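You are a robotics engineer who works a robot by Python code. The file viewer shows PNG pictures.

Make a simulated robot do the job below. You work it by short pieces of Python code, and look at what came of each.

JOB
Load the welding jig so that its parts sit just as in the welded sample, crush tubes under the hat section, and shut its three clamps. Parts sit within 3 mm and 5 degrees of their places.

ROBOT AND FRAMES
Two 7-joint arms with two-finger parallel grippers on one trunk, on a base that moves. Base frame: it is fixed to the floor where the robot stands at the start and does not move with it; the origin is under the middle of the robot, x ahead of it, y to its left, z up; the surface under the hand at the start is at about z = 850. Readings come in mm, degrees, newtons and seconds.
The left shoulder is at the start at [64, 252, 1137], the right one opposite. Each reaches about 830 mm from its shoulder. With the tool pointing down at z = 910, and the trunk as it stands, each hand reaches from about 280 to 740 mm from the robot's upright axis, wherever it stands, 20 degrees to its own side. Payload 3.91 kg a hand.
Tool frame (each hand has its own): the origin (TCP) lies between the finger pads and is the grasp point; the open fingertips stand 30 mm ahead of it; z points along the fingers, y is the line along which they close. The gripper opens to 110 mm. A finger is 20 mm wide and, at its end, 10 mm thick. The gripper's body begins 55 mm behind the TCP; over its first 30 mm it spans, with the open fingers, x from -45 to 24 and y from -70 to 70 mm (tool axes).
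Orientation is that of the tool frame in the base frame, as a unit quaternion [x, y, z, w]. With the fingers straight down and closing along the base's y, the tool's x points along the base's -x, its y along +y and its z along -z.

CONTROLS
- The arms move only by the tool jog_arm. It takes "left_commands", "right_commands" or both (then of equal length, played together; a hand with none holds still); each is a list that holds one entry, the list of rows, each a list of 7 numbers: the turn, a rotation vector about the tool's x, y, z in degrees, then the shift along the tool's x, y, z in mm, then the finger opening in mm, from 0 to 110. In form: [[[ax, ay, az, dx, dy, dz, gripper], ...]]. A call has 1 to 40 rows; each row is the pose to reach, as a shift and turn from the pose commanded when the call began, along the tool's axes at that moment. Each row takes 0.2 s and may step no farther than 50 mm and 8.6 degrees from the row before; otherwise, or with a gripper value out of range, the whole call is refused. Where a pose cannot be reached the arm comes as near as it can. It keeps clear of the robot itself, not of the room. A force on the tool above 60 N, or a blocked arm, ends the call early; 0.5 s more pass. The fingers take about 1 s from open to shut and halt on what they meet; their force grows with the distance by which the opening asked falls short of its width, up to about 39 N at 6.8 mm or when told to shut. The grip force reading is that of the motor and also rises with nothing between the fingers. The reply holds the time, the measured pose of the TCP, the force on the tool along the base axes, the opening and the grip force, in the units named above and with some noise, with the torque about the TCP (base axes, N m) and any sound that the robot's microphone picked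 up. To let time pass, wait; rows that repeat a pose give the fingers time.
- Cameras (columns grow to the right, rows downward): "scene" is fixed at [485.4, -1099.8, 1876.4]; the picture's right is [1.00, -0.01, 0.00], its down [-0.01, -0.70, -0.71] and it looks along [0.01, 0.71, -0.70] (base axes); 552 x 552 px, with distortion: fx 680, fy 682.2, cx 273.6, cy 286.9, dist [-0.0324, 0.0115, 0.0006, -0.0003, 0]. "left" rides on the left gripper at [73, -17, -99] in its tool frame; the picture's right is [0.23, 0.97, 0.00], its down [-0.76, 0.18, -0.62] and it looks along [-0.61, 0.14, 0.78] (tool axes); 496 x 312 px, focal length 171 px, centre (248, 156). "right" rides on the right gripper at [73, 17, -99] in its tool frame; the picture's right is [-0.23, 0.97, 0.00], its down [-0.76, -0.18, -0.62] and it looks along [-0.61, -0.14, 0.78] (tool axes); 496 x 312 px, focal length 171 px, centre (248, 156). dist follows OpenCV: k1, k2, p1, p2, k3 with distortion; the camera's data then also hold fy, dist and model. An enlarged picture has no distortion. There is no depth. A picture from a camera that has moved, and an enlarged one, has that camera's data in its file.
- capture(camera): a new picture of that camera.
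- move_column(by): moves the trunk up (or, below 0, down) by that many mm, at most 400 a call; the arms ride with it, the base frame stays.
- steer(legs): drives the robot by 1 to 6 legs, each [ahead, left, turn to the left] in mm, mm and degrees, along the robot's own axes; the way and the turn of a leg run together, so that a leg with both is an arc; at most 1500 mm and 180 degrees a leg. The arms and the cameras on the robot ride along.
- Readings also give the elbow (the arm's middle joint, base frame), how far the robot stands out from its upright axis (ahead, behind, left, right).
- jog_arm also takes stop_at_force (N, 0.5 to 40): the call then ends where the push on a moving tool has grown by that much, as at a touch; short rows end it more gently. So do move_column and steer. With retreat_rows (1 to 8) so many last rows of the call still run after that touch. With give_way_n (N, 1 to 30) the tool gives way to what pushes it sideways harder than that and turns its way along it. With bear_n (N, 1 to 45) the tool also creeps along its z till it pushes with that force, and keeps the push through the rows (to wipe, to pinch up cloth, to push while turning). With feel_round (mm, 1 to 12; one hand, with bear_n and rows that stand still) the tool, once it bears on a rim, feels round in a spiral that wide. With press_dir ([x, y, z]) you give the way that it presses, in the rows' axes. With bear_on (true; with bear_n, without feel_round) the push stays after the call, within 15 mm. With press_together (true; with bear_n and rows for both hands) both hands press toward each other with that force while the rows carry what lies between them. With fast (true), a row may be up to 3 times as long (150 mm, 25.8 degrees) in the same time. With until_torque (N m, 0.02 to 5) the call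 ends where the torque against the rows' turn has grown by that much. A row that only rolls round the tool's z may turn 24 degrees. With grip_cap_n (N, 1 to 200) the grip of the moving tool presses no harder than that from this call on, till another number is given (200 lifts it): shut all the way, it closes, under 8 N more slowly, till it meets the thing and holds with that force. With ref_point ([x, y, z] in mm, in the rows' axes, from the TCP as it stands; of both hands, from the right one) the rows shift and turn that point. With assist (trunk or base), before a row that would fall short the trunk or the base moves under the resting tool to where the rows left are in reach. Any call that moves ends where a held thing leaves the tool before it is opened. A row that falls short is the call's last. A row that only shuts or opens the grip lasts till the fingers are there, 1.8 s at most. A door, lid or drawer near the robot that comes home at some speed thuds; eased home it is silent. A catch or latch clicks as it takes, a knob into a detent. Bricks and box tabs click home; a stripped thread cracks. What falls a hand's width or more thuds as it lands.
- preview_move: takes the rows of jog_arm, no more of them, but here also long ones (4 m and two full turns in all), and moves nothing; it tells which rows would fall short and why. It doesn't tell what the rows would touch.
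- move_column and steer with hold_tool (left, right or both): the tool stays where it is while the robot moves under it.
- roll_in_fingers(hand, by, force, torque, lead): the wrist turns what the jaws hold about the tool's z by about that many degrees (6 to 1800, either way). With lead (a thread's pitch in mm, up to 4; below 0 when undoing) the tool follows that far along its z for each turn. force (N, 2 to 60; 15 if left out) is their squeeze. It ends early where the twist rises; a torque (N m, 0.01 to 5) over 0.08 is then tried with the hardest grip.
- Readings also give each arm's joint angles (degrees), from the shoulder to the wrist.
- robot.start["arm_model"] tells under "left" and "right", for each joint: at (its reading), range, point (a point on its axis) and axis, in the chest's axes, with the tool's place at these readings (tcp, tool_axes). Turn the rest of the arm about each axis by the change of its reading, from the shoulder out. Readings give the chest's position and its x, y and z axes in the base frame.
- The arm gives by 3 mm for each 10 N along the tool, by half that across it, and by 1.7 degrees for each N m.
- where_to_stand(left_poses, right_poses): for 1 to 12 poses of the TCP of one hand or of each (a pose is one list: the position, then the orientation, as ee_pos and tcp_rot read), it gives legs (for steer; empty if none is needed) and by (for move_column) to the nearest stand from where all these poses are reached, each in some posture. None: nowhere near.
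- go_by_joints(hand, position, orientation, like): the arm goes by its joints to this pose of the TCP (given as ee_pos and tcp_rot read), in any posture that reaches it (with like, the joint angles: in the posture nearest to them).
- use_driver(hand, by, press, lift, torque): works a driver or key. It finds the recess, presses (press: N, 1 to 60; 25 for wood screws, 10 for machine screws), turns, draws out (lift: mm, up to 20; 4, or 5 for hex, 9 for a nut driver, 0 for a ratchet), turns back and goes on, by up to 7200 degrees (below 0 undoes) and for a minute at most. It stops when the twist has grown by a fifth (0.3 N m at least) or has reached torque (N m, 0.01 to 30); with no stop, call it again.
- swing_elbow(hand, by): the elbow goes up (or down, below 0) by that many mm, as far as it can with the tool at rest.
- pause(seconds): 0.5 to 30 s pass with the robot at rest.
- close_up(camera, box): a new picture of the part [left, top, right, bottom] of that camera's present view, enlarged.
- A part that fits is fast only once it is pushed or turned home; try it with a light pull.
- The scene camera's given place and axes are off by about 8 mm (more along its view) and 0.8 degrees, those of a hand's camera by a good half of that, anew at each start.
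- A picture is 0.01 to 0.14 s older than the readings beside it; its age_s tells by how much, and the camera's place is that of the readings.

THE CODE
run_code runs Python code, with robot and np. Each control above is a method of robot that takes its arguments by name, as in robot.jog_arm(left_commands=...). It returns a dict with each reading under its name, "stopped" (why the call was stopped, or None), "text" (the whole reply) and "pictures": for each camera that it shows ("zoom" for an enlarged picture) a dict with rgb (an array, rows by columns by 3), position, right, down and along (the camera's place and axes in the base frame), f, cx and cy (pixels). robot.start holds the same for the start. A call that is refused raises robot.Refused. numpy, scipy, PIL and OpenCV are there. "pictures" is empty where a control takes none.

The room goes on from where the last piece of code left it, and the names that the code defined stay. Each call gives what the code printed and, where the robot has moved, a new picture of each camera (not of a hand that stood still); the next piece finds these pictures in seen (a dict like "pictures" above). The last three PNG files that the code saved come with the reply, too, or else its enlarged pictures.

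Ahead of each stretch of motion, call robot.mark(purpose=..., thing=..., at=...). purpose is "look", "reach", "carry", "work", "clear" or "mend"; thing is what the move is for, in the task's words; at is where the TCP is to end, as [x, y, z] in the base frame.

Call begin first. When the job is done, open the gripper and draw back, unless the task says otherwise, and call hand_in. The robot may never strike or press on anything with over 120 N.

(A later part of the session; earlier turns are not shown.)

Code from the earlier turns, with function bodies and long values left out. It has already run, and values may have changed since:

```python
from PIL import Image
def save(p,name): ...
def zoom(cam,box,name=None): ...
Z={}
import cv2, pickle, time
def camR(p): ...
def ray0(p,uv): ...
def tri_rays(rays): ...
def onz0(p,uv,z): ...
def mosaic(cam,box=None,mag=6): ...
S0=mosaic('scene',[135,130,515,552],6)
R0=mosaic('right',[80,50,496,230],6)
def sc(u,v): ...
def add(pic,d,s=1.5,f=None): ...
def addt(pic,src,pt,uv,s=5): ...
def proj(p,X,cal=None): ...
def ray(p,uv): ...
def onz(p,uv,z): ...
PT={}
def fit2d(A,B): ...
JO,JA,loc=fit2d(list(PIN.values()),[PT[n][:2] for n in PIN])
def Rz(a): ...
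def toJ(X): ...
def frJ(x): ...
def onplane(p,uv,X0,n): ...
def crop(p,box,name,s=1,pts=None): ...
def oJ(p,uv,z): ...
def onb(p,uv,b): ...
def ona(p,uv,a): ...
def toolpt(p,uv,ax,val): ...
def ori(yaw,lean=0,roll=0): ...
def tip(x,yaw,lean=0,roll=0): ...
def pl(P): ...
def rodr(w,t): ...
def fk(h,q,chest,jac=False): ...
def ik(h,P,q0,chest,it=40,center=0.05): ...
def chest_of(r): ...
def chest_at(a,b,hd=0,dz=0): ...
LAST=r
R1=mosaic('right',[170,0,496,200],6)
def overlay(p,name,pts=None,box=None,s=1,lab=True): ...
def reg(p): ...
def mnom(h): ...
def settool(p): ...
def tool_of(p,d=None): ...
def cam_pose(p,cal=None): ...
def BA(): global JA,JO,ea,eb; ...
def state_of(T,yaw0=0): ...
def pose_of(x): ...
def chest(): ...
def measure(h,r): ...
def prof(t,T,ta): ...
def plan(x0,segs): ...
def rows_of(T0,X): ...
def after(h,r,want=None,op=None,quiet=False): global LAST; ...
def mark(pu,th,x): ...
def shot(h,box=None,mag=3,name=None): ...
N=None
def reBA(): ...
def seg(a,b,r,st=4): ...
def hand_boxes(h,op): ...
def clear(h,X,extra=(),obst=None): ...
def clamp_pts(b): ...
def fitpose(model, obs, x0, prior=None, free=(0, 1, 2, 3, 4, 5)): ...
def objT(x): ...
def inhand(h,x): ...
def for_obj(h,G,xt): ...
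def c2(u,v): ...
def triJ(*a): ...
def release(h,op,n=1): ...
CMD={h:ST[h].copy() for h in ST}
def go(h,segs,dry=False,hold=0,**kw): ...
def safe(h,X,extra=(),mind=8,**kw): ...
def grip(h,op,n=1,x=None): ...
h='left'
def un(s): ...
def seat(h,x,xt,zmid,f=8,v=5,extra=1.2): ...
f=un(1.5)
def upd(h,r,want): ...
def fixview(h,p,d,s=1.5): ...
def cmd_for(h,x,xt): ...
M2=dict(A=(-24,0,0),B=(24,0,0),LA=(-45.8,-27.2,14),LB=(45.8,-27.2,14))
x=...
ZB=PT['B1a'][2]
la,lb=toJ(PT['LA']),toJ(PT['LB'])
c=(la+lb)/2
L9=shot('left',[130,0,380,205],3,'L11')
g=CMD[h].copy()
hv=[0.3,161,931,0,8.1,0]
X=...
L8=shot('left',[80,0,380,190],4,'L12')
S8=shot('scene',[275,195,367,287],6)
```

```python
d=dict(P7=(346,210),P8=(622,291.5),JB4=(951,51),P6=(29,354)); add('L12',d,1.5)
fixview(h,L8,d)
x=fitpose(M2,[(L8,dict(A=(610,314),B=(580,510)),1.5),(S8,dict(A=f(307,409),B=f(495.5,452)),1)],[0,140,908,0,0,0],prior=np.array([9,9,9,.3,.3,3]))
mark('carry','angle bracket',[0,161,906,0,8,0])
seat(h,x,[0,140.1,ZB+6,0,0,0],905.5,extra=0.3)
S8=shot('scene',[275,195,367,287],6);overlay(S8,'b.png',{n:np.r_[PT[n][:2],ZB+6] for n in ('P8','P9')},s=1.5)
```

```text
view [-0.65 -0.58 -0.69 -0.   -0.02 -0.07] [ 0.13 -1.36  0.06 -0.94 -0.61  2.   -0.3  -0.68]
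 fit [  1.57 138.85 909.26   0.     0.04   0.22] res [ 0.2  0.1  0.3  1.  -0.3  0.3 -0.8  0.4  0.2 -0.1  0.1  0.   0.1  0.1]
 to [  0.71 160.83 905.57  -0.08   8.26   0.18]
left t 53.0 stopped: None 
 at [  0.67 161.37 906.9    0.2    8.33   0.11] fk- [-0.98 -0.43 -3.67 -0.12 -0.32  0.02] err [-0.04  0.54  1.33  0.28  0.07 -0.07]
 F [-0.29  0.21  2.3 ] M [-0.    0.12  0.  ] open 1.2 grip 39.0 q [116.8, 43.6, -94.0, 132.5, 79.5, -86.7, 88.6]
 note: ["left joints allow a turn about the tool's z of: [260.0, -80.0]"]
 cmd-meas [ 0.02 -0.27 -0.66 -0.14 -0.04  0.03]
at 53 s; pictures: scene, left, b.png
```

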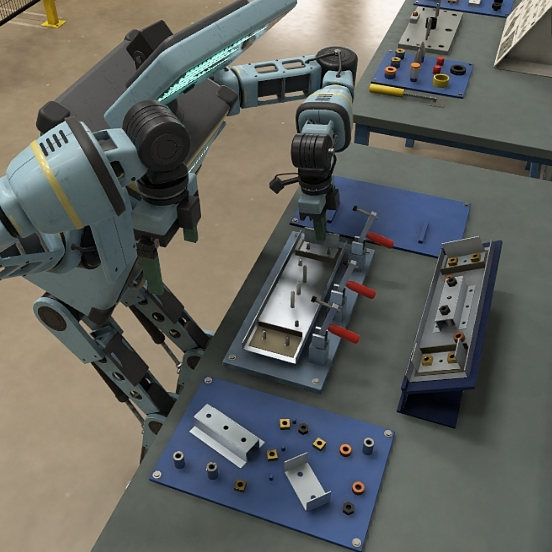

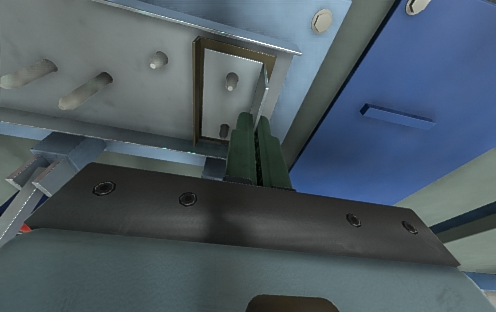

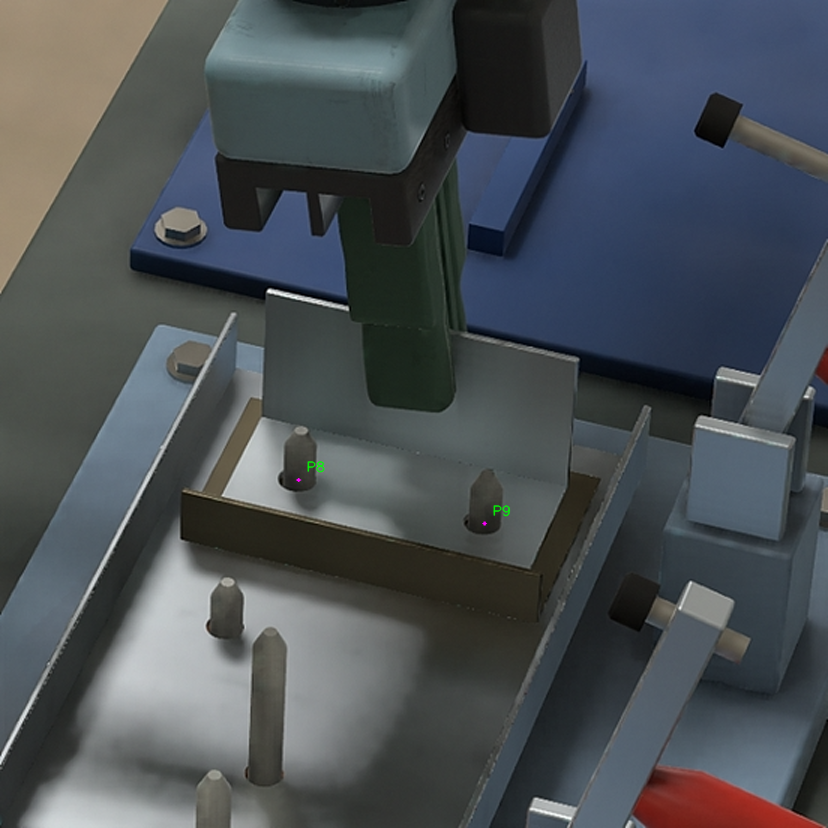

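```python
pk=[20,340,1005,0,0,0]
X=grip(h,16,1)
X+=plan(X[-1],[dict(x=[N,N,950,N,N,N,N],v=30),dict(x=pk+[30],ov=1.5)])
mark('clear','angle bracket',pk)
safe(h,X)
reBA()
def poly(p,uvs,z,n):
    Q=np.array([oJ(p,uv,z) for uv in uvs]);c=Q.mean(0);d=Q-c
    ang=np.degrees(np.angle(np.exp(1j*n*np.arctan2(d[:,1],d[:,0])).sum()))/n+180/n
    rr=np.linalg.norm(d,axis=1).mean(); return c,(ang+180/n)%(360/n)-180/n,2*rr*np.cos(np.pi/n)
zs_=PT['SQ1'][2]
NUT=dict(SQ1=poly(Z['t2'],[(149,85),(204,83),(208,130),(152,133)],zs_,4),SQ2=poly(Z['t2'],[(381,194),(426,224),(393,264),(346,233)],zs_,4),
SQ3=poly(Z['t2'],[(69,270),(126,264),(135,316),(77,322)],zs_,4),SQ4=poly(Z['t1'],[(397,462),(451,475),(436,524),(381,510)],zs_,4),
HX1=poly(Z['t2'],[(293,106),(320,121),(319,149),(289,162),(261,147),(263,119)],zs_,6),HX2=poly(Z['t3'],[(324,428),(354,446),(352,479),(320,496),(288,478),(291,444)],zs_,6))
for n,v in NUT.items(): print(n,v,toJ(PT[n]))
PEG=[triJ((Z['t2'],a),(R0,b),(R1,c_)) for a,b,c_ in [((236,87),(970,562),(576,751)),((169,249),(862,551),(462,775)),((97,424),(751,539),(352,796))]];print(PEG)
HAT=[oJ(Z['t1'],uv,PT['HH1'][2]) for uv in [(233,48),(519,242),(448,317),(160,119)]];print(HAT)
HF=[oJ(Z['t1'],uv,859) for uv in [(270,69),(551,259),(418,403),(135,201)]];print(HF)
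print({n:toJ(PT[n]) for n in 'U1 U2 U3 U4 HH1 HH2 HH3 CU1 CU2 TU1 TU2 TU3'.split()})
print('Uholes',oJ(Z['t2'],(271,414),859.4),oJ(Z['t3'],(110,404),859.4))
print('cu dia',np.linalg.norm(oJ(Z['t3'],(343,341),867)-oJ(Z['t3'],(415,341),867)),'tube',np.linalg.norm(oJ(Z['t3'],(410,73),884.5)-oJ(Z['t3'],(474,73),884.5)),'hole',np.linalg.norm(oJ(Z['t2'],(163,107),866)-oJ(Z['t2'],(195,107),866)))
def topview(p,z,ar,br,s=4):
    A,B=np.meshgrid(np.arange(ar[0],ar[1],1/s),np.arange(br[1],br[0],-1/s)); uv=proj(p,frJ(np.stack([A,B,np.full_like(A,z)],-1))).astype(np.float32)
    return cv2.remap(p['rgb'],uv[...,0],uv[...,1],cv2.INTER_CUBIC)
Image.fromarray(topview(S0,866,(-100,270),(-480,-250))).save('a.png')
```

```text
10 every row is in reach
 clearance 31
left t 55.7 stopped: None 
 at [  21.1   339.23 1005.04   -0.35   -0.06    0.14] fk- [-0.9   0.43 -0.5  -0.   -0.02 -0.01] err [ 1.1  -0.77  0.04 -0.35 -0.06  0.14]
 F [-0.1   0.28  0.3 ] M [ 0.   -0.01 -0.01] open 28.3 grip 0.0 q [126.9, 69.2, -86.1, 120.5, 100.3, -99.7, 51.1]
 note: ["left joints allow a turn about the tool's z of: [220.0, -120.0]"]
 cmd-meas [-0.55  0.38 -0.02  0.15  0.03 -0.07]
cost 97.5030642793642 680
{'scene': array([-2.87, -6.95, -0.81,  0.33, -0.42, -0.29]), 'left': array([-2.38,  2.89, 11.43,  0.12, -0.06,  0.66]), 'right': array([ 2.23, -1.72, -4.14, -0.18,  0.53,  0.42])}
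[[1.41 1.18 1.59 0.05 0.05 0.05]
 [0.25 0.33 0.42 0.07 0.06 0.06]
 [0.43 0.41 0.61 0.07 0.06 0.06]]
S0 rms 0.53 None [('JB4', array([-0.2,  2.1]))]
L0 rms 0.47 [ 0.36 -0.47  0.12  0.   -0.01 -0.06] []
R0 rms 0.55 [ 0.42  0.51  0.16  0.   -0.01 -0.04] []
L1 rms 0.38 [0.03 0.34 0.67 0.05 0.02 0.01] []
R1 rms 0.54 [-0.04 -0.09  0.1   0.01 -0.01  0.03] []
L2 rms 0.42 [-0.17 -0.35 -0.01 -0.01  0.01  0.04] []
L7 rms 0.53 [ 0.29 -0.13  0.05 -0.    0.    0.01] []
L6 rms 0.56 [-0.09 -0.31 -0.04 -0.   -0.    0.  ] []
L10 rms 1.10 [-0.68  0.19 -1.01 -0.02  0.01  0.03] []
L8 rms 0.46 [ 0.13  0.32 -0.01  0.   -0.   -0.  ] []
L9 rms 0.52 [ 0.18  0.39  0.19  0.01 -0.   -0.  ] []
L12 rms 1.10 [-0.55 -0.44 -0.51 -0.   -0.01 -0.05] []
[('L0', [2.0, 6.0]), ('L0', [3.0, -4.0]), ('L0', [-3.0, 1.0]), ('L0', [-3.0, 2.0]), ('R0', [2.0, -4.0]), ('R0', [4.0, -2.0]), ('R0', [-8.0, -2.0]), ('R0', [-7.0, 2.0]), ('R0', [-0.0, 0.0]), ('R0', [-0.0, 2.0]), ('R0', [4.0, -1.0]), ('S0', [-0.0, -7.0]), ('S0', [-4.0, -6.0]), ('S0', [-5.0, 1.0]), ('L2', [-3.0, -0.0]), ('L2', [-2.0, 0.0]), ('L2', [2.0, 6.0])]
{'P5': (917.4, 0.6), 'blk': (879.1, 0.5), 'c': (868.4, 0.6), 'cu': (867.2, 0.6), 'cw': (885.8, 0.7), 'd': (859.6, 0.6), 'hh': (887.2, 0.6), 'hx': (866.3, 0.6), 'jb': (868.9, 0.6), 'lip': (873.6, 0.6), 'pb': (896.2, 0.6), 'pe': (901.2, 0.5), 'pt': (927.4, 0.5), 'sq': (866.2, 0.6), 'tb': (860.8, 0.6), 'tu': (884.7, 0.6), 'u': (889.1, 0.6)}
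[539.23 -86.32] -20.413332901310632 [[-24.0, -140.1], [24.0, -140.1], [24.7, -85.7], [0.1, -40.1], [0.1, -0.1], [0.3, 39.9], [-25.0, 86.0], [-24.2, 140.1], [23.9, 140.2]]
SQ1 (array([  76.35, -302.76,  866.23]), np.float64(23.001199897362383), np.float64(16.683089312294985)) [  76.57 -302.86  866.23]
SQ2 (array([ 146.95, -321.5 ,  866.23]), np.float64(-18.43552521785884), np.float64(16.69003290125402)) [ 146.88 -321.35  866.23]
SQ3 (array([  76.73, -369.78,  866.23]), np.float64(27.58384796582736), np.float64(16.900615186624)) [  77.   -369.84  866.23]
SQ4 (array([  47.62, -441.99,  866.23]), np.float64(5.312635291498879), np.float64(16.84643408689383)) [  47.26 -442.01  866.23]
HX1 (array([ 110.7 , -300.1 ,  866.23]), np.float64(16.37205583659911), np.float64(17.013386060287974)) [ 110.66 -300.46  866.28]
HX2 (array([ 226.87, -419.81,  866.23]), np.float64(15.380630596905931), np.float64(17.091004660974928)) [ 226.78 -420.06  866.28]
[(array([  89.85, -290.05,  865.91]), array([0.3, 0.2, 0.5])), (array([  89.86, -349.83,  866.33]), array([0.3, 0.3, 0.4])), (array([  89.67, -409.57,  865.73]), array([0.3, 0.5, 0.2]))]
[array([ -62.96, -325.4 ,  887.24]), array([  50.46, -362.24,  887.24]), array([  39.65, -394.6 ,  887.24]), array([ -73.55, -358.66,  887.24])]
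[array([ -58.21, -310.81,  859.  ]), array([  55.22, -347.52,  859.  ]), array([  34.87, -409.8 ,  859.  ]), array([ -78.31, -373.04,  859.  ])]
{'U1': array([ 106.97, -390.46,  889.14]), 'U2': array([ 136.96, -359.27,  889.14]), 'U3': array([ 194.14, -415.49,  889.14]), 'U4': array([ 164.12, -446.84,  889.14]), 'HH1': array([ -49.82, -347.99,  887.24]), 'HH2': array([ -11.88, -360.24,  887.24]), 'HH3': array([  26.13, -372.55,  887.24]), 'CU1': array([ 192.57, -317.8 ,  867.16]), 'CU2': array([ 232.17, -380.54,  867.16]), 'TU1': array([ -66.18, -437.58,  884.65]), 'TU2': array([  -5.16, -437.08,  884.65]), 'TU3': array([ 228.32, -302.61,  884.65])}
Uholes [ 133.41 -386.13  859.4 ] [ 167.35 -419.52  859.4 ]
cu dia 19.823519473003895 tube 18.268726267218828 hole 9.516899102925604
at 56 s; pictures: scene, left, a.png
```

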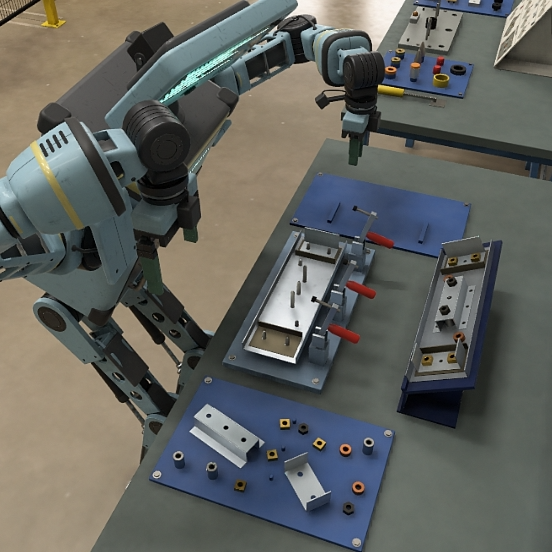

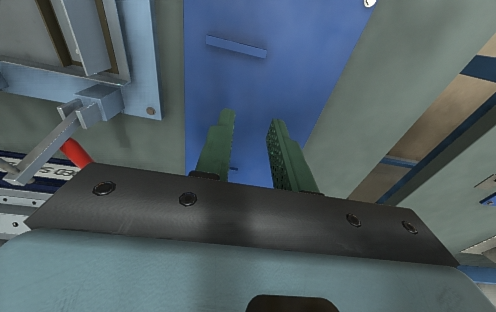

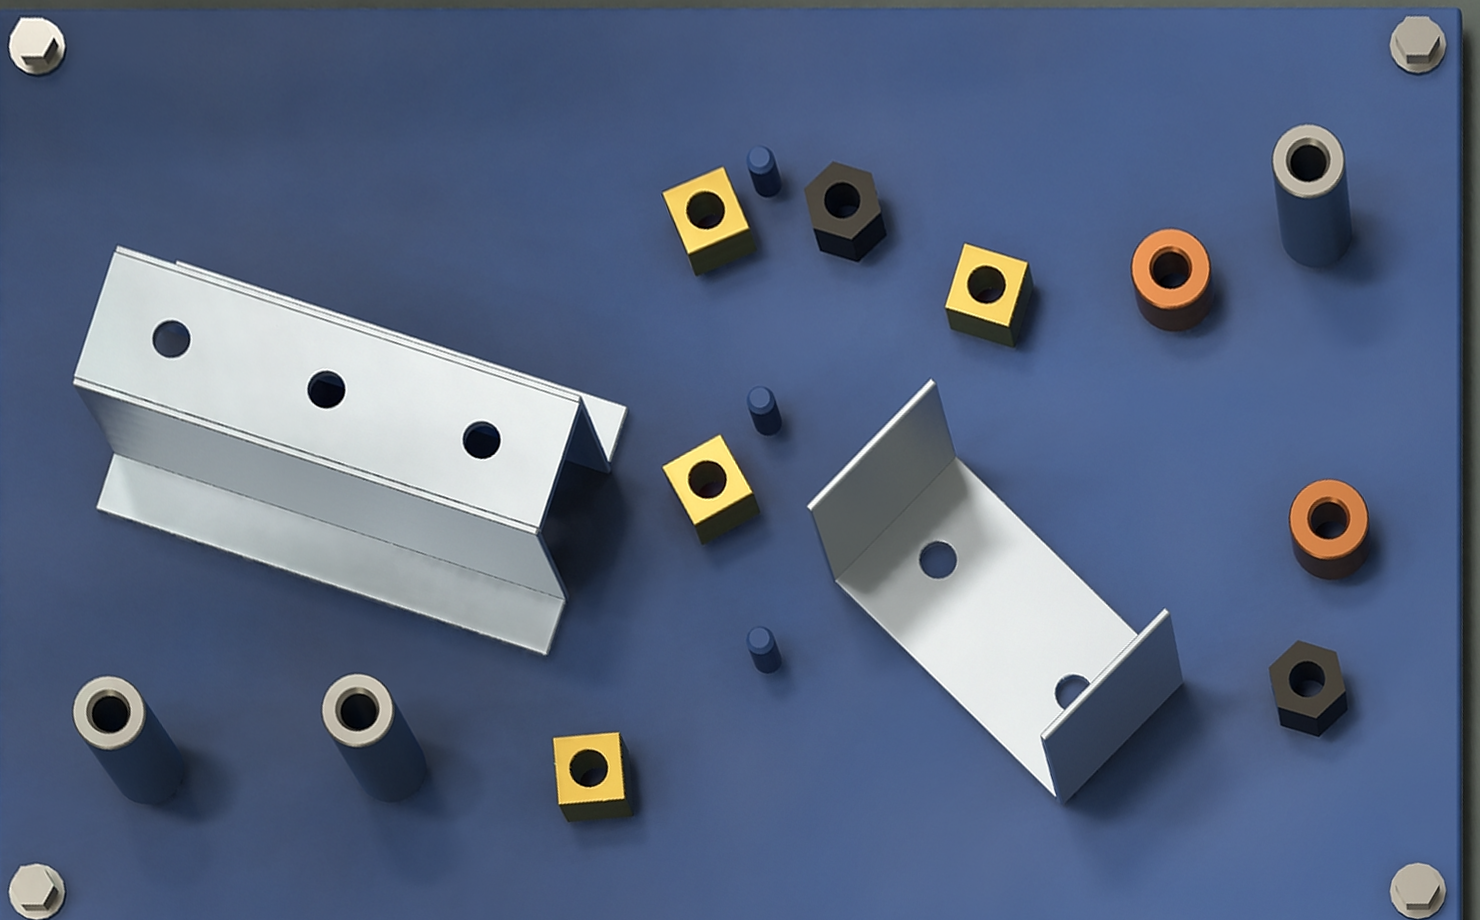

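```python
h='right'; C=chest(); q0=np.array(LAST['right_joint angles'])
xe=[90,-385,1040,45.7,0,0]
for seed in ([125,70,-86,110,100,-100,-5],[110,70,-70,110,100,-100,-5],[90,70,-50,110,100,-100,-5]):
    q1,e1,e2=ik(h,pose_of(np.array(xe,float)),seed,C,30,0.0); print(q1,e1,e2)
    for s in np.linspace(0,1,7):
        p,R,J,Pp=fk(h,q0+(q1-q0)*s,C,True); print('  ',toJ(p).round(0),(R[:,2]@Rz(JA)).round(2),'elb',toJ(Pp[3]).round(0),'wr',toJ(Pp[5]).round(0))
q=np.array([125,70,-86,110,100,-100,-5.])
for x in [[122,-375,872,45.7,0,0],[-40,-140,898,90,0,0],[47,-442,860,95,0,0],[-24,140,887,90,10,0],[24,140,889,90,18,0],[147,-321,862,71.6,18,0],[-24,-140,887,0,0,0],[24,-140,887,0,10,0],[-25,86,883,0,0,0],[-66,-437,870,0,0,0],[227,-420,859,-14,0,0],[0,40,912,0,0,0]]:
    q,e1,e2=ik(h,pose_of(np.array(x,float)),q,C,60); print(x,q.round(0),round(e1,1))
```

```text
[ 129.43   66.77  -85.46  101.89   98.55 -104.88   -8.37] 2.5421149729252077e-13 4.9066583114612265e-14
   [ -96. -315. 1234.] [ 0.  0. -1.] elb [-306. -521. 1332.] wr [ -96. -315. 1424.]
   [ -57. -261. 1293.] [ 0.21  0.78 -0.59] elb [-338. -553. 1278.] wr [ -96. -409. 1406.]
   [  13. -317. 1398.] [0.51 0.84 0.19] elb [-339. -573. 1218.] wr [ -84. -476. 1363.]
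   [ 109. -440. 1397.] [0.83 0.33 0.44] elb [-311. -582. 1169.] wr [ -49. -503. 1313.]
   [ 191. -487. 1268.] [ 1.    0.01 -0.03] elb [-263. -578. 1142.] wr [   1. -489. 1275.]
   [ 186. -433. 1124.] [ 0.71  0.05 -0.71] elb [-209. -564. 1145.] wr [  52. -444. 1258.]
   [  90. -385. 1070.] [ 0.  0. -1.] elb [-163. -541. 1177.] wr [  90. -385. 1260.]
[ 118.96   65.94  -72.07  101.89   95.32 -109.44   -7.79] 0.0 3.611136991199359e-14
   [ -96. -315. 1234.] [ 0.  0. -1.] elb [-306. -521. 1332.] wr [ -96. -315. 1424.]
   [ -55. -257. 1295.] [ 0.21  0.78 -0.59] elb [-334. -553. 1278.] wr [ -96. -405. 1407.]
   [  15. -312. 1404.] [0.52 0.83 0.19] elb [-334. -573. 1220.] wr [ -83. -470. 1368.]
   [ 108. -442. 1407.] [0.84 0.31 0.46] elb [-308. -581. 1170.] wr [ -51. -500. 1320.]
   [ 187. -498. 1276.] [ 1.   -0.04 -0.03] elb [-262. -578. 1139.] wr [  -3. -491. 1281.]
   [ 183. -444. 1127.] [ 0.71  0.02 -0.71] elb [-208. -563. 1133.] wr [  48. -448. 1261.]
   [  90. -385. 1070.] [-0. -0. -1.] elb [-156. -539. 1155.] wr [  90. -385. 1260.]
[ 110.6    64.41  -61.09  101.89   92.38 -113.53   -7.49] 2.2737367544323206e-13 2.207757982831388e-14
   [ -96. -315. 1234.] [ 0.  0. -1.] elb [-306. -521. 1332.] wr [ -96. -315. 1424.]
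   [ -53. -253. 1298.] [ 0.22  0.78 -0.58] elb [-331. -553. 1278.] wr [ -95. -402. 1408.]
   [  16. -309. 1410.] [0.52 0.83 0.21] elb [-330. -573. 1220.] wr [ -83. -466. 1371.]
   [ 107. -443. 1414.] [0.84 0.28 0.47] elb [-304. -581. 1169.] wr [ -52. -497. 1325.]
   [ 184. -505. 1282.] [ 1.   -0.07 -0.02] elb [-259. -577. 1134.] wr [  -5. -491. 1286.]
   [ 181. -450. 1129.] [ 0.71 -0.   -0.71] elb [-204. -561. 1122.] wr [  46. -450. 1264.]
   [  90. -385. 1070.] [-0. -0. -1.] elb [-149. -535. 1136.] wr [  90. -385. 1260.]
[122, -375, 872, 45.7, 0, 0] [106.  63. -84.  98.  85. -87. -10.] 0.0
[-40, -140, 898, 90, 0, 0] [115.  43. -92. 135.  86. -88.   3.] 0.0
[47, -442, 860, 95, 0, 0] [100.  80. -82. 109.  85. -83. -65.] 0.0
[-24, 140, 887, 90, 10, 0] [109.  -2. -89.  99.  80. -83.  11.] 0.0
[24, 140, 889, 90, 18, 0] [105.   4. -85.  96.  79. -77.   2.] 0.0
[147, -321, 862, 71.6, 18, 0] [ 95.  62. -72.  96.  91. -75. -40.] 0.0
[-24, -140, 887, 0, 0, 0] [111.  42. -91. 131.  84. -89.  90.] 0.0
[24, -140, 887, 0, 10, 0] [113.  42. -93. 129.  74. -87.  89.] 0.0
[-25, 86, 883, 0, 0, 0] [115.   1. -94. 102.  87. -86. 102.] 0.0
[-66, -437, 870, 0, 0, 0] [ 98.  98. -83. 131.  84. -80.  34.] 0.0
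[227, -420, 859, -14, 0, 0] [104.  48. -79.  63.  82. -88.  29.] 0.0
[0, 40, 912, 0, 0, 0] [118.   9. -92. 106.  91. -88.  98.] 0.0
at 56 s; pictures: none, as the robot has not moved
```

```python
xe=np.array([118,-377,960,45.7,0,0.])
q1,e1,e2=ik(h,pose_of(xe),[117,65,-88,100,92,-93,-9],C,30,0.0); print(q1)
mark('reach','U bracket',xe)
P=pl(pose_of(xe))
try:
    r=robot.go_by_joints(hand='right',position=P[:3],orientation=P[3:],like=[float(v) for v in q1])
    after(h,r,np.r_[xe,110],110); CMD[h]=np.r_[xe,110]; print(r['text'])
except robot.Refused as e: print('refused',e)
```

```text
[119.68  64.29 -87.1   99.44  92.27 -95.38  -9.51]
right t 61.4 stopped: None 
 at [ 117.98 -376.18  959.36   45.63   -0.11   -0.16] fk- [ 0.05 -0.16  4.88 -0.02  0.16  0.16] err [-0.02  0.82 -0.64 -0.07 -0.11 -0.16]
 F [-0.31 -0.33  0.2 ] M [-0.02 -0.02 -0.02] open 110.1 grip 0.0 q [117.5, 64.1, -83.5, 99.4, 91.6, -97.1, -9.3]
time_s: 61.4
left_ee_pos: [677.0, 223.6, 1034.1]
left_tcp_rot: [0.18, 0.984, 0.0, 0.0]
left_contact_force: [0.2, 0.4, -0.4]
left_ft_torque: [0.0, 0.0, -0.01]
left_opening: 28.3
left_finger_force: 0.0
left_joint angles: [127.3, 69.1, -85.8, 120.6, 100.5, -100.1, 51.3]
left_elbow: [555.2, 502.4, 1165.7]
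right_ee_pos: [518.7, -480.3, 989.8]
right_tcp_rot: [-0.219, 0.976, 0.001, -0.002]
right_contact_force: [-0.4, -0.2, 0.2]
right_ft_torque: [-0.03, -0.01, -0.02]
right_opening: 110.1
right_finger_force: 0.0
right_joint angles: [117.5, 64.1, -83.5, 99.4, 91.6, -97.1, -9.3]
right_elbow: [220.5, -532.4, 1142.3]
trunk travel left (down, up): [-402.0, 112.0]
robot x, y, heading: [177.6, 50.7, -19.4]
stands out: [558.0, 291.0, 621.0, 607.0]
chest position: [218.5, 36.6, 1145.5]
chest axes: [[0.8412, -0.2982, -0.4511], [0.3342, 0.9425, 0.0], [0.4252, -0.1508, 0.8925]]
at 61 s; pictures: scene, right
```

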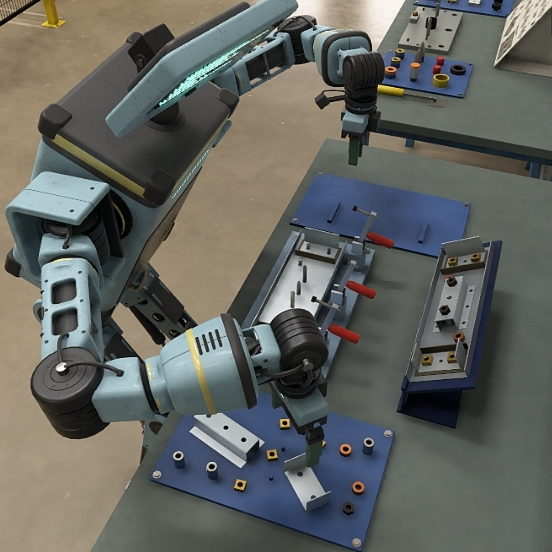

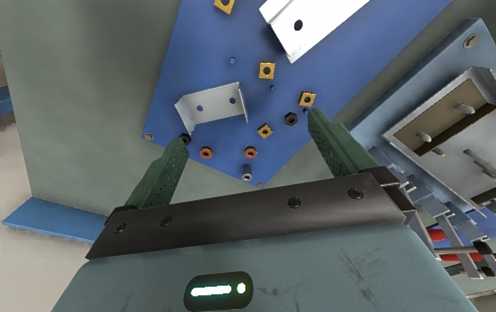

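```python
R2=shot('right',[130,0,496,200],5,'R2'); overlay(R2,'a.png')
```

```text
at 61 s; pictures: a.png
```

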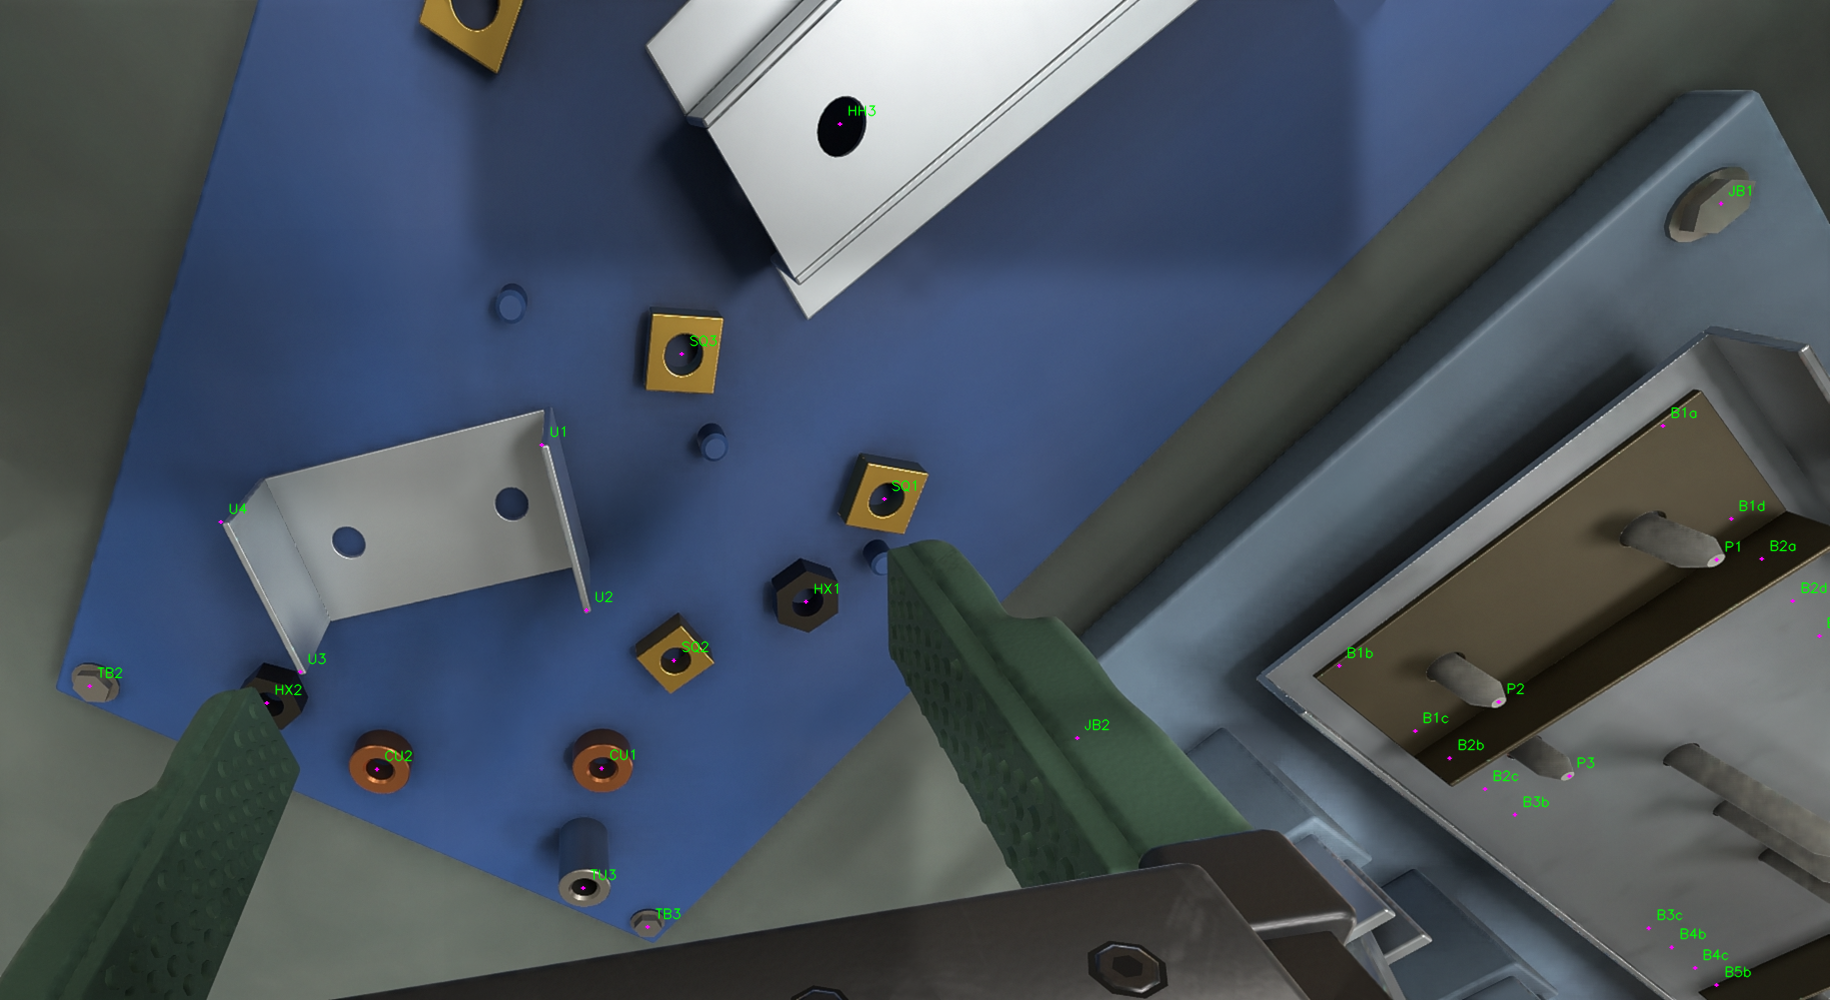

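```python
add('R2',dict(HH3=(842,126.5),SQ3=(683.5,355),SQ1=(886.5,499.5),SQ2=(675.5,660.5),HX1=(807.5,602),CU1=(603,769),CU2=(380,770),TU3=(585,888),TB3=(648,927),TB2=(93,686),P1=(1716,560),P2=(1498,702),P3=(1568,776),U1=(546,446),U2=(587,610),U3=(302,673),U4=(226,523)),1.2)
reBA()
e=(toJ(PT['U1'])+toJ(PT['U2']))/2; e2=(toJ(PT['U3'])+toJ(PT['U4']))/2; d=e-e2; yaw=np.degrees(np.arctan2(-d[0],d[1])); print(e,e2,yaw,[oJ(R2,uv,859.6) for uv in [(512,503.5),(349,542.5)]])
print(poly(R2,[(654,314),(723,318),(714,393),(646,390)],866.2,4),poly(R2,[(870,463),(928,473),(904,534),(846,524)],866.2,4),poly(R2,[(681,626),(714,661),(670,693),(637,658)],866.2,4))
g=[e[0],e[1],873,yaw,0,0]
X=plan(CMD[h],[dict(x=g+[16],v=18,ta=2.5)])
for x in X: x[6]=16
mark('reach','U bracket',g)
safe(h,X)
R3=shot('right',[110,0,380,205],3,'R3'); overlay(R3,'a.png')
```

```text
cost 102.05146990937469 720
{'scene': array([-3.02, -6.92, -0.26,  0.34, -0.41, -0.3 ]), 'left': array([-2.35,  2.9 , 11.41,  0.12, -0.05,  0.66]), 'right': array([ 2.12, -1.73, -4.22, -0.18,  0.54,  0.43])}
[[1.26 1.14 1.41 0.05 0.05 0.05]
 [0.25 0.33 0.41 0.07 0.06 0.06]
 [0.41 0.38 0.57 0.06 0.06 0.05]]
S0 rms 0.55 None [('JB4', array([-0.2,  2.1]))]
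L0 rms 0.47 [ 0.38 -0.44  0.11  0.   -0.01 -0.06] []
R0 rms 0.55 [ 0.61  0.65  0.03  0.   -0.01 -0.03] [('U1', array([ 0.7, -2. ]))]
L1 rms 0.38 [0.03 0.38 0.65 0.05 0.02 0.01] []
R1 rms 0.54 [ 0.12  0.01 -0.02  0.01 -0.01  0.04] []
L2 rms 0.42 [-0.19 -0.33  0.   -0.01  0.01  0.04] []
L7 rms 0.53 [ 0.23 -0.08  0.08  0.    0.    0.01] []
L6 rms 0.54 [-0.1  -0.27 -0.06 -0.    0.    0.  ] []
L10 rms 1.12 [-0.68  0.23 -1.   -0.02  0.01  0.03] []
L8 rms 0.52 [ 0.13  0.37 -0.02  0.   -0.   -0.  ] []
L9 rms 0.53 [ 0.16  0.38  0.18  0.01 -0.   -0.  ] []
L12 rms 1.11 [-0.55 -0.41 -0.5  -0.   -0.01 -0.05] []
R2 rms 0.43 [-0.19 -0.46  0.25  0.    0.01 -0.  ] []
[('L0', [2.0, 6.0]), ('L0', [3.0, -4.0]), ('L0', [-3.0, 1.0]), ('L0', [-3.0, 2.0]), ('R0', [3.0, -3.0]), ('R0', [4.0, -2.0]), ('R0', [-8.0, -2.0]), ('R0', [-6.0, 2.0]), ('R0', [-1.0, 0.0]), ('R0', [-0.0, 2.0]), ('R0', [4.0, -1.0]), ('S0', [0.0, -7.0]), ('S0', [-4.0, -6.0]), ('S0', [-4.0, 1.0]), ('L2', [-3.0, -0.0]), ('L2', [-3.0, 0.0]), ('L2', [2.0, 6.0])]
{'P5': (917.5, 0.6), 'blk': (879.2, 0.5), 'c': (868.5, 0.6), 'cu': (867.3, 0.5), 'cw': (885.9, 0.7), 'd': (859.7, 0.6), 'hh': (887.3, 0.6), 'hx': (866.4, 0.5), 'jb': (868.9, 0.5), 'lip': (873.7, 0.6), 'pb': (896.2, 0.5), 'pe': (901.3, 0.5), 'pt': (927.4, 0.5), 'sq': (866.3, 0.5), 'tb': (860.9, 0.5), 'tu': (884.7, 0.5), 'u': (889.1, 0.5)}
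[539.22 -86.24] -20.408742965007463 [[-24.1, -140.1], [24.0, -140.1], [24.8, -85.7], [0.1, -40.1], [0.1, -0.1], [0.3, 39.9], [-25.0, 86.0], [-24.2, 140.1], [23.9, 140.2]]
[ 121.86 -374.74  889.12] [ 179.06 -430.94  889.12] 45.50391974536433 [array([ 133.27, -386.03,  859.6 ]), array([ 167.63, -419.48,  859.6 ])]
(array([  76.8 , -369.69,  866.2 ]), np.float64(29.576744756904446), np.float64(16.682567795365415)) (array([  76.26, -302.53,  866.2 ]), np.float64(22.740908501305015), np.float64(16.6424016851581)) (array([ 146.61, -321.37,  866.2 ]), np.float64(-16.269147848457436), np.float64(16.593568174573825))
8 every row is in reach
 clearance 162
right t 63.4 stopped: None 
 at [ 123.   -375.57  871.99   45.6    -0.2    -0.25] fk- [-0.4   0.93  3.98 -0.05  0.15  0.11] err [ 1.14 -0.83 -1.01  0.1  -0.2  -0.25]
 F [-0.42  0.27  0.4 ] M [-0.01 -0.   -0.01] open 15.5 grip 0.1 q [107.8, 63.3, -85.7, 98.3, 85.7, -87.1, -9.7]
 note: ["right joints allow a turn about the tool's z of: [180.0, -160.0]"]
 cmd-meas [-0.57  0.41  0.51 -0.05  0.1   0.12]
at 63 s; pictures: scene, right, a.png
```

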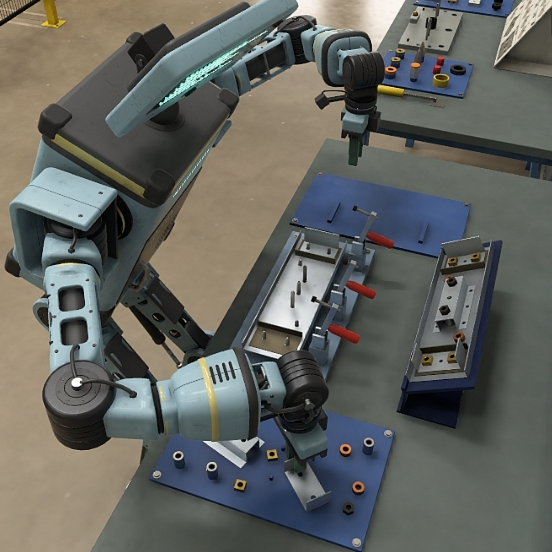

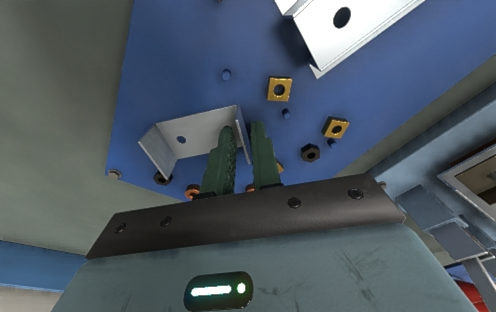

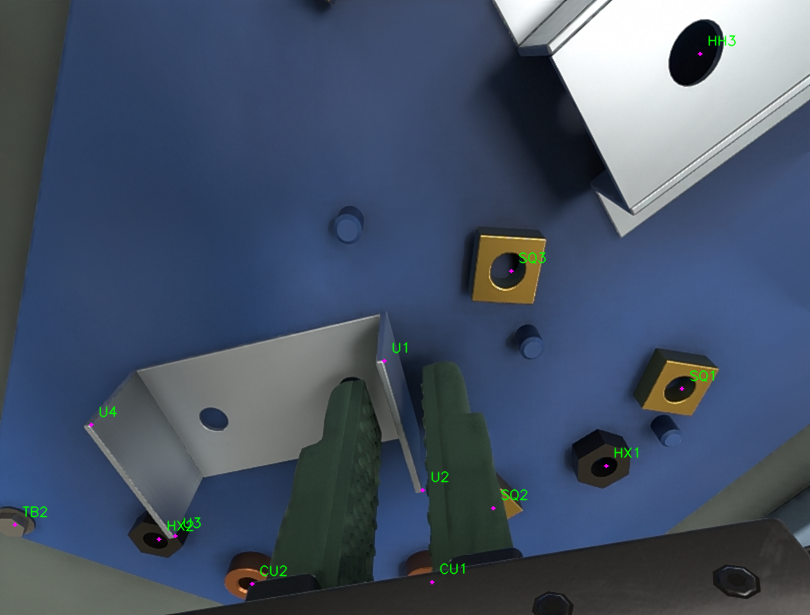

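```python
d=dict(HH3=(695.5,53),SQ3=(507.5,271),SQ1=(680,389),U1=(380.5,361),U4=(88,426),U2=(420,490)); add('R3',d,1.2); fixview(h,R3,d)
print(poly(R3,[(480,235),(546,239),(534,303),(473,301)],866.3,4),poly(R3,[(664,359),(718,368),(693,416),(643,408)],866.3,4))
X=grip(h,0,2,g)
hv=[-40.1,-140,923,90,0,0]
X+=plan(X[-1],[dict(x=[N,N,940,N,N,N,N],v=25),dict(x=[-35,-235,N,80,N,0,N],ov=2.5),dict(x=[hv[0],hv[1],N,90,N,N,N],ov=2.5),dict(x=hv+[N],ov=2,v=7,ta=2.5)])
mark('carry','U bracket',hv)
safe(h,X,[(-23,23,-83,3,10,47)])
R4=shot('right',[130,0,440,190],4,'R4'); S8=shot('scene',[232,280,324,372],6)
overlay(R4,'a.png',{n:PT[n] for n in PT if n[0] in 'PJ'}); overlay(S8,'b.png',{n:np.r_[PT[n][:2],909] for n in ('P1','P2')},s=1.5)
```

```text
view [-0.2   0.65 -0.17  0.01  0.   -0.02] [ 0.37  0.4   0.56  0.01 -0.4  -0.34  0.32 -0.02  0.   -0.73 -0.05  0.2 ]
(array([  76.91, -369.85,  866.3 ]), np.float64(30.04678379470677), np.float64(16.769245023520885)) (array([  76.49, -302.71,  866.3 ]), np.float64(24.516934283859698), np.float64(17.16994440035831))
18 every row is in reach
 clearance 28
right t 67.5 stopped: None 
 at [ -42.2  -140.01  923.23   89.73   -0.14    0.12] fk- [ 0.84 -0.33  0.05 -0.05 -0.11 -0.02] err [-2.1  -0.01  0.23 -0.27 -0.14  0.12]
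 F [-0.05 -0.44 -0.9 ] M [0.04 0.05 0.01] open 1.2 grip 39.3 q [113.2, 42.4, -85.5, 135.1, 89.7, -93.6, 3.8]
 note: ["right joints allow a turn about the tool's z of: [170.0, -170.0]"]
 cmd-meas [ 1.05  0.01 -0.11  0.13  0.07 -0.06]
at 67 s; pictures: scene, right, a.png, b.png
```

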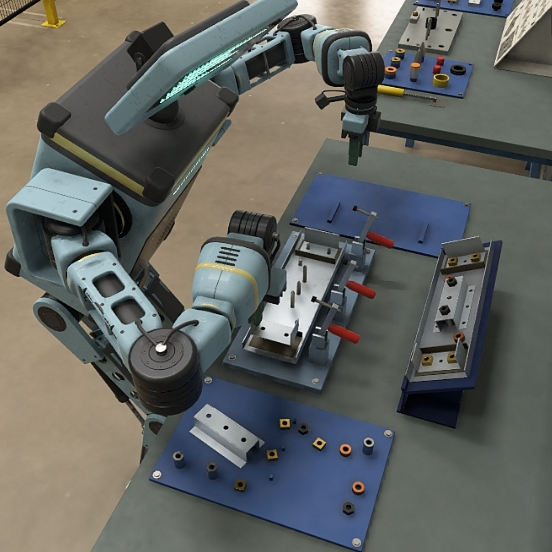

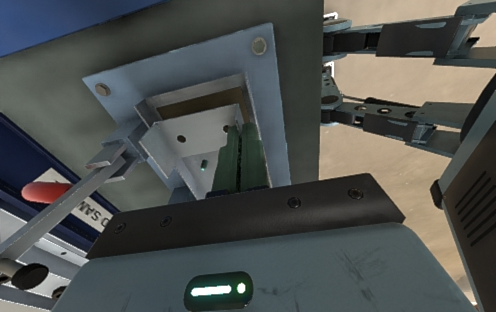

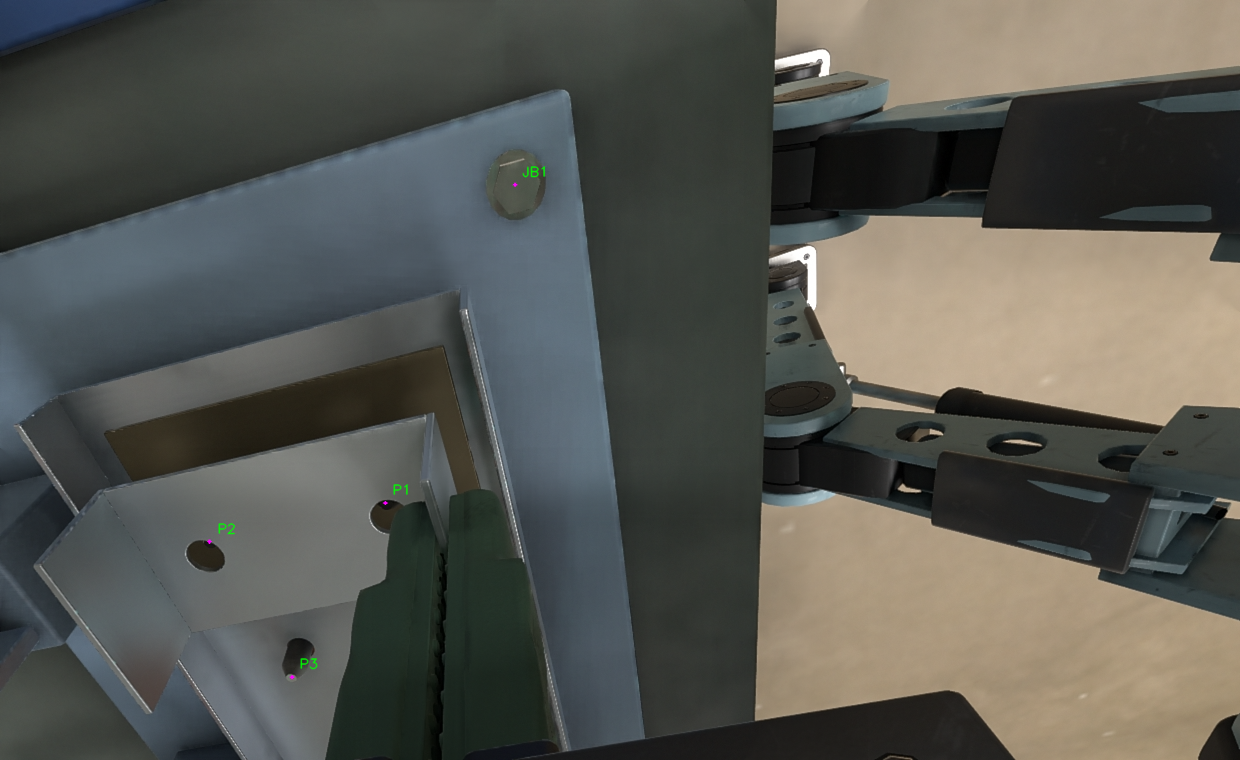

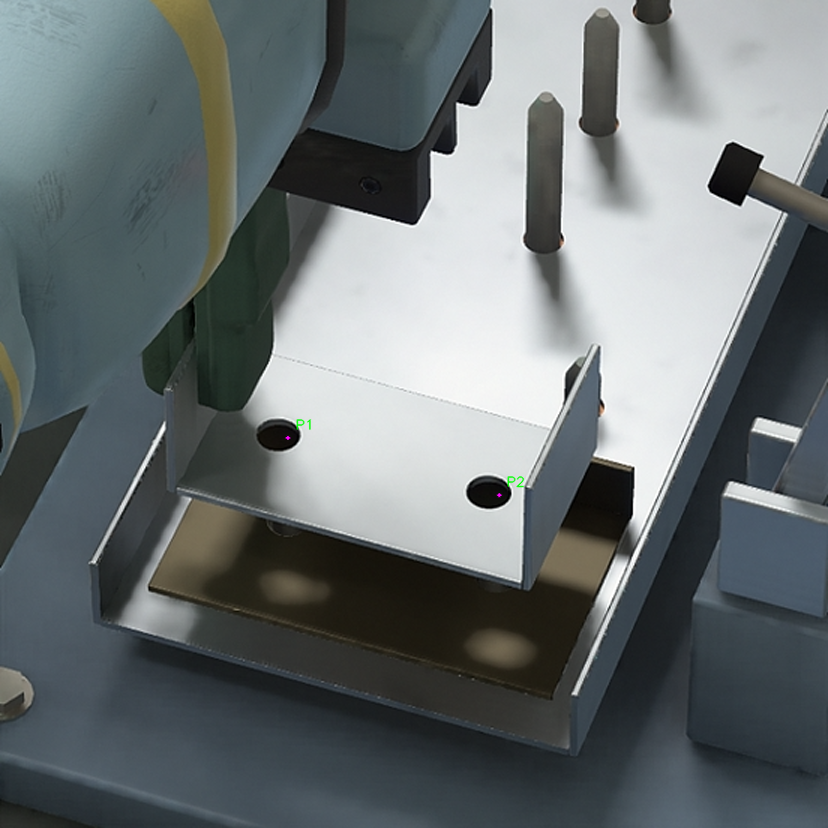

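```python
d=dict(P3=(291,678),JB1=(516,186)); add('R4',d,1.5); fixview(h,R4,d)
x=fitpose(M2,[(R4,dict(A=(388.5,516.5),B=(205.5,556)),1.5),(S8,dict(A=f(278.5,435),B=f(489,492.5)),1)],[0,-140,908,0,0,0],prior=np.array([9,9,9,.3,.5,3]))
ZB=PT['B1a'][2]
mark('carry','U bracket',[-40,-140,898,90,0,0])
seat(h,x,[0,-140.1,ZB+6,0,0,0],906,extra=0.3)
S8=shot('scene',[232,290,324,382],6);overlay(S8,'b.png',{n:np.r_[PT[n][:2],ZB+6] for n in ('P1','P2')},s=1.5)
```

```text
view [-0.05 -0.26 -0.19 -0.01  0.    0.01] [ 0.59 -0.21 -0.58 -0.27]
 fit [  -1.91 -140.8   909.69   -0.      0.01   -0.11] res [ 0.1  0.1 -0.1  0.1 -0.2  0.1  0.1  0.1 -0.2 -0.1  0.2 -0.   0.  -0. ]
 to [ -40.24 -139.65  898.2    89.85   -0.15    0.13]
right t 69.3 stopped: None 
 at [ -38.98 -140.15  898.83   89.82   -0.15    0.17] fk- [-0.    0.45 -0.36 -0.01 -0.01 -0.08] err [ 1.26 -0.49  0.63 -0.03  0.    0.04]
 F [0.84 0.31 0.3 ] M [0.06 0.1  0.05] open 1.2 grip 39.1 q [110.2, 42.4, -87.6, 134.5, 85.2, -92.1, 3.0]
 note: ["right joints allow a turn about the tool's z of: [170.0, -170.0]"]
 cmd-meas [-0.63  0.25 -0.31  0.02 -0.   -0.02]
at 69 s; pictures: scene, right, b.png
```

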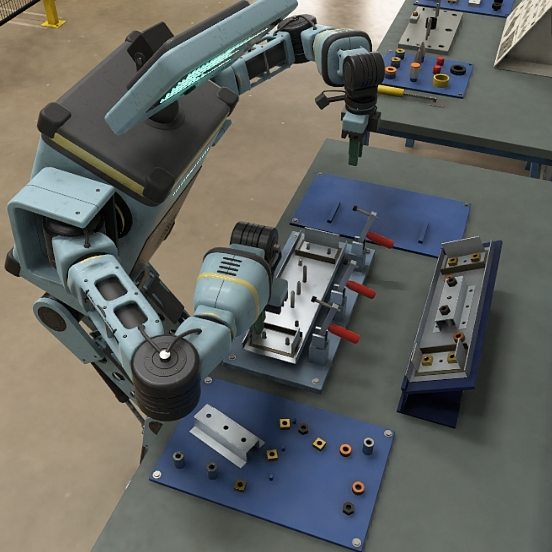

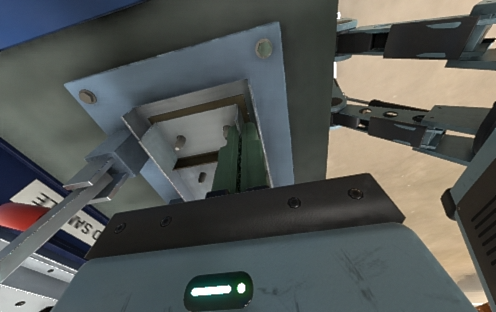

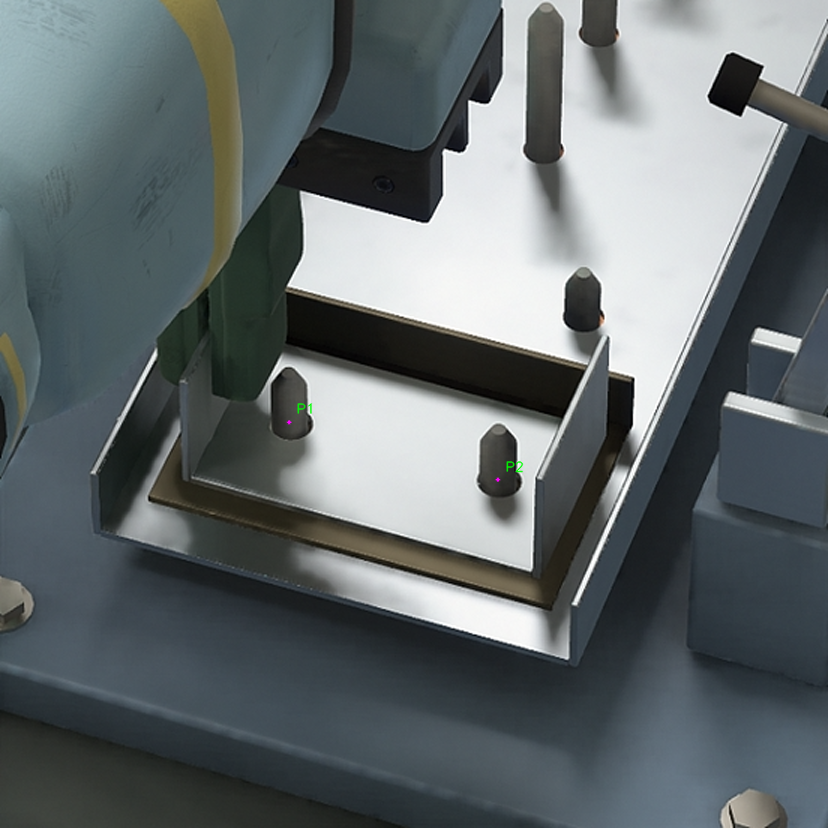

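```python
def gz(lean): return 859.6+8.5*np.sin(np.radians(abs(lean)))
def look(name,box=[130,0,400,195],mag=4,skip=()):
    p=shot('right',box,mag,name); overlay(p,'a.png',{n:PT[n] for n in PT if n[:2] in('SQ','HX','CU','TU','HH','JB','TB') and n not in GONE or n[0]=='P'}); return p
GONE=set()
n=toJ(PT['SQ4']); g=[n[0],n[1],gz(10),95.5,10,0]
X=grip(h,8,1,CMD[h]+[-.5,0,0.5,0,0,0,0])
X+=plan(X[-1],[dict(x=[N,N,935,N,N,N,N],v=25),dict(x=[-30,-240,N,N,N,N,27],ov=1),dict(x=[g[0],g[1],915,g[3],g[4],0,N],ov=2.5),dict(x=[N,N,g[2]+11,N,N,N,N],ov=2.2,v=16,ta=2.5)])
mark('reach','square nut',g)
safe(h,X)
p=look('R5')
```

```text
16 every row is in reach
 clearance 44
right t 73.2 stopped: None 
 at [  46.7  -440.16  871.41   95.66   10.01    0.07] fk- [ 0.54 -0.8   1.27  0.13 -0.02  0.11] err [-0.51  1.72 -0.67  0.16  0.01  0.07]
 F [ 0.29  0.64 -0.4 ] M [-0.04 -0.01  0.  ] open 26.0 grip 0.2 q [105.7, 81.9, -86.4, 104.4, 96.3, -80.3, -73.6]
 note: ["right joints allow a turn about the tool's z of: [240.0, -90.0]"]
 cmd-meas [ 0.25 -0.86  0.33 -0.08 -0.   -0.04]
at 73 s; pictures: scene, right, a.png
```

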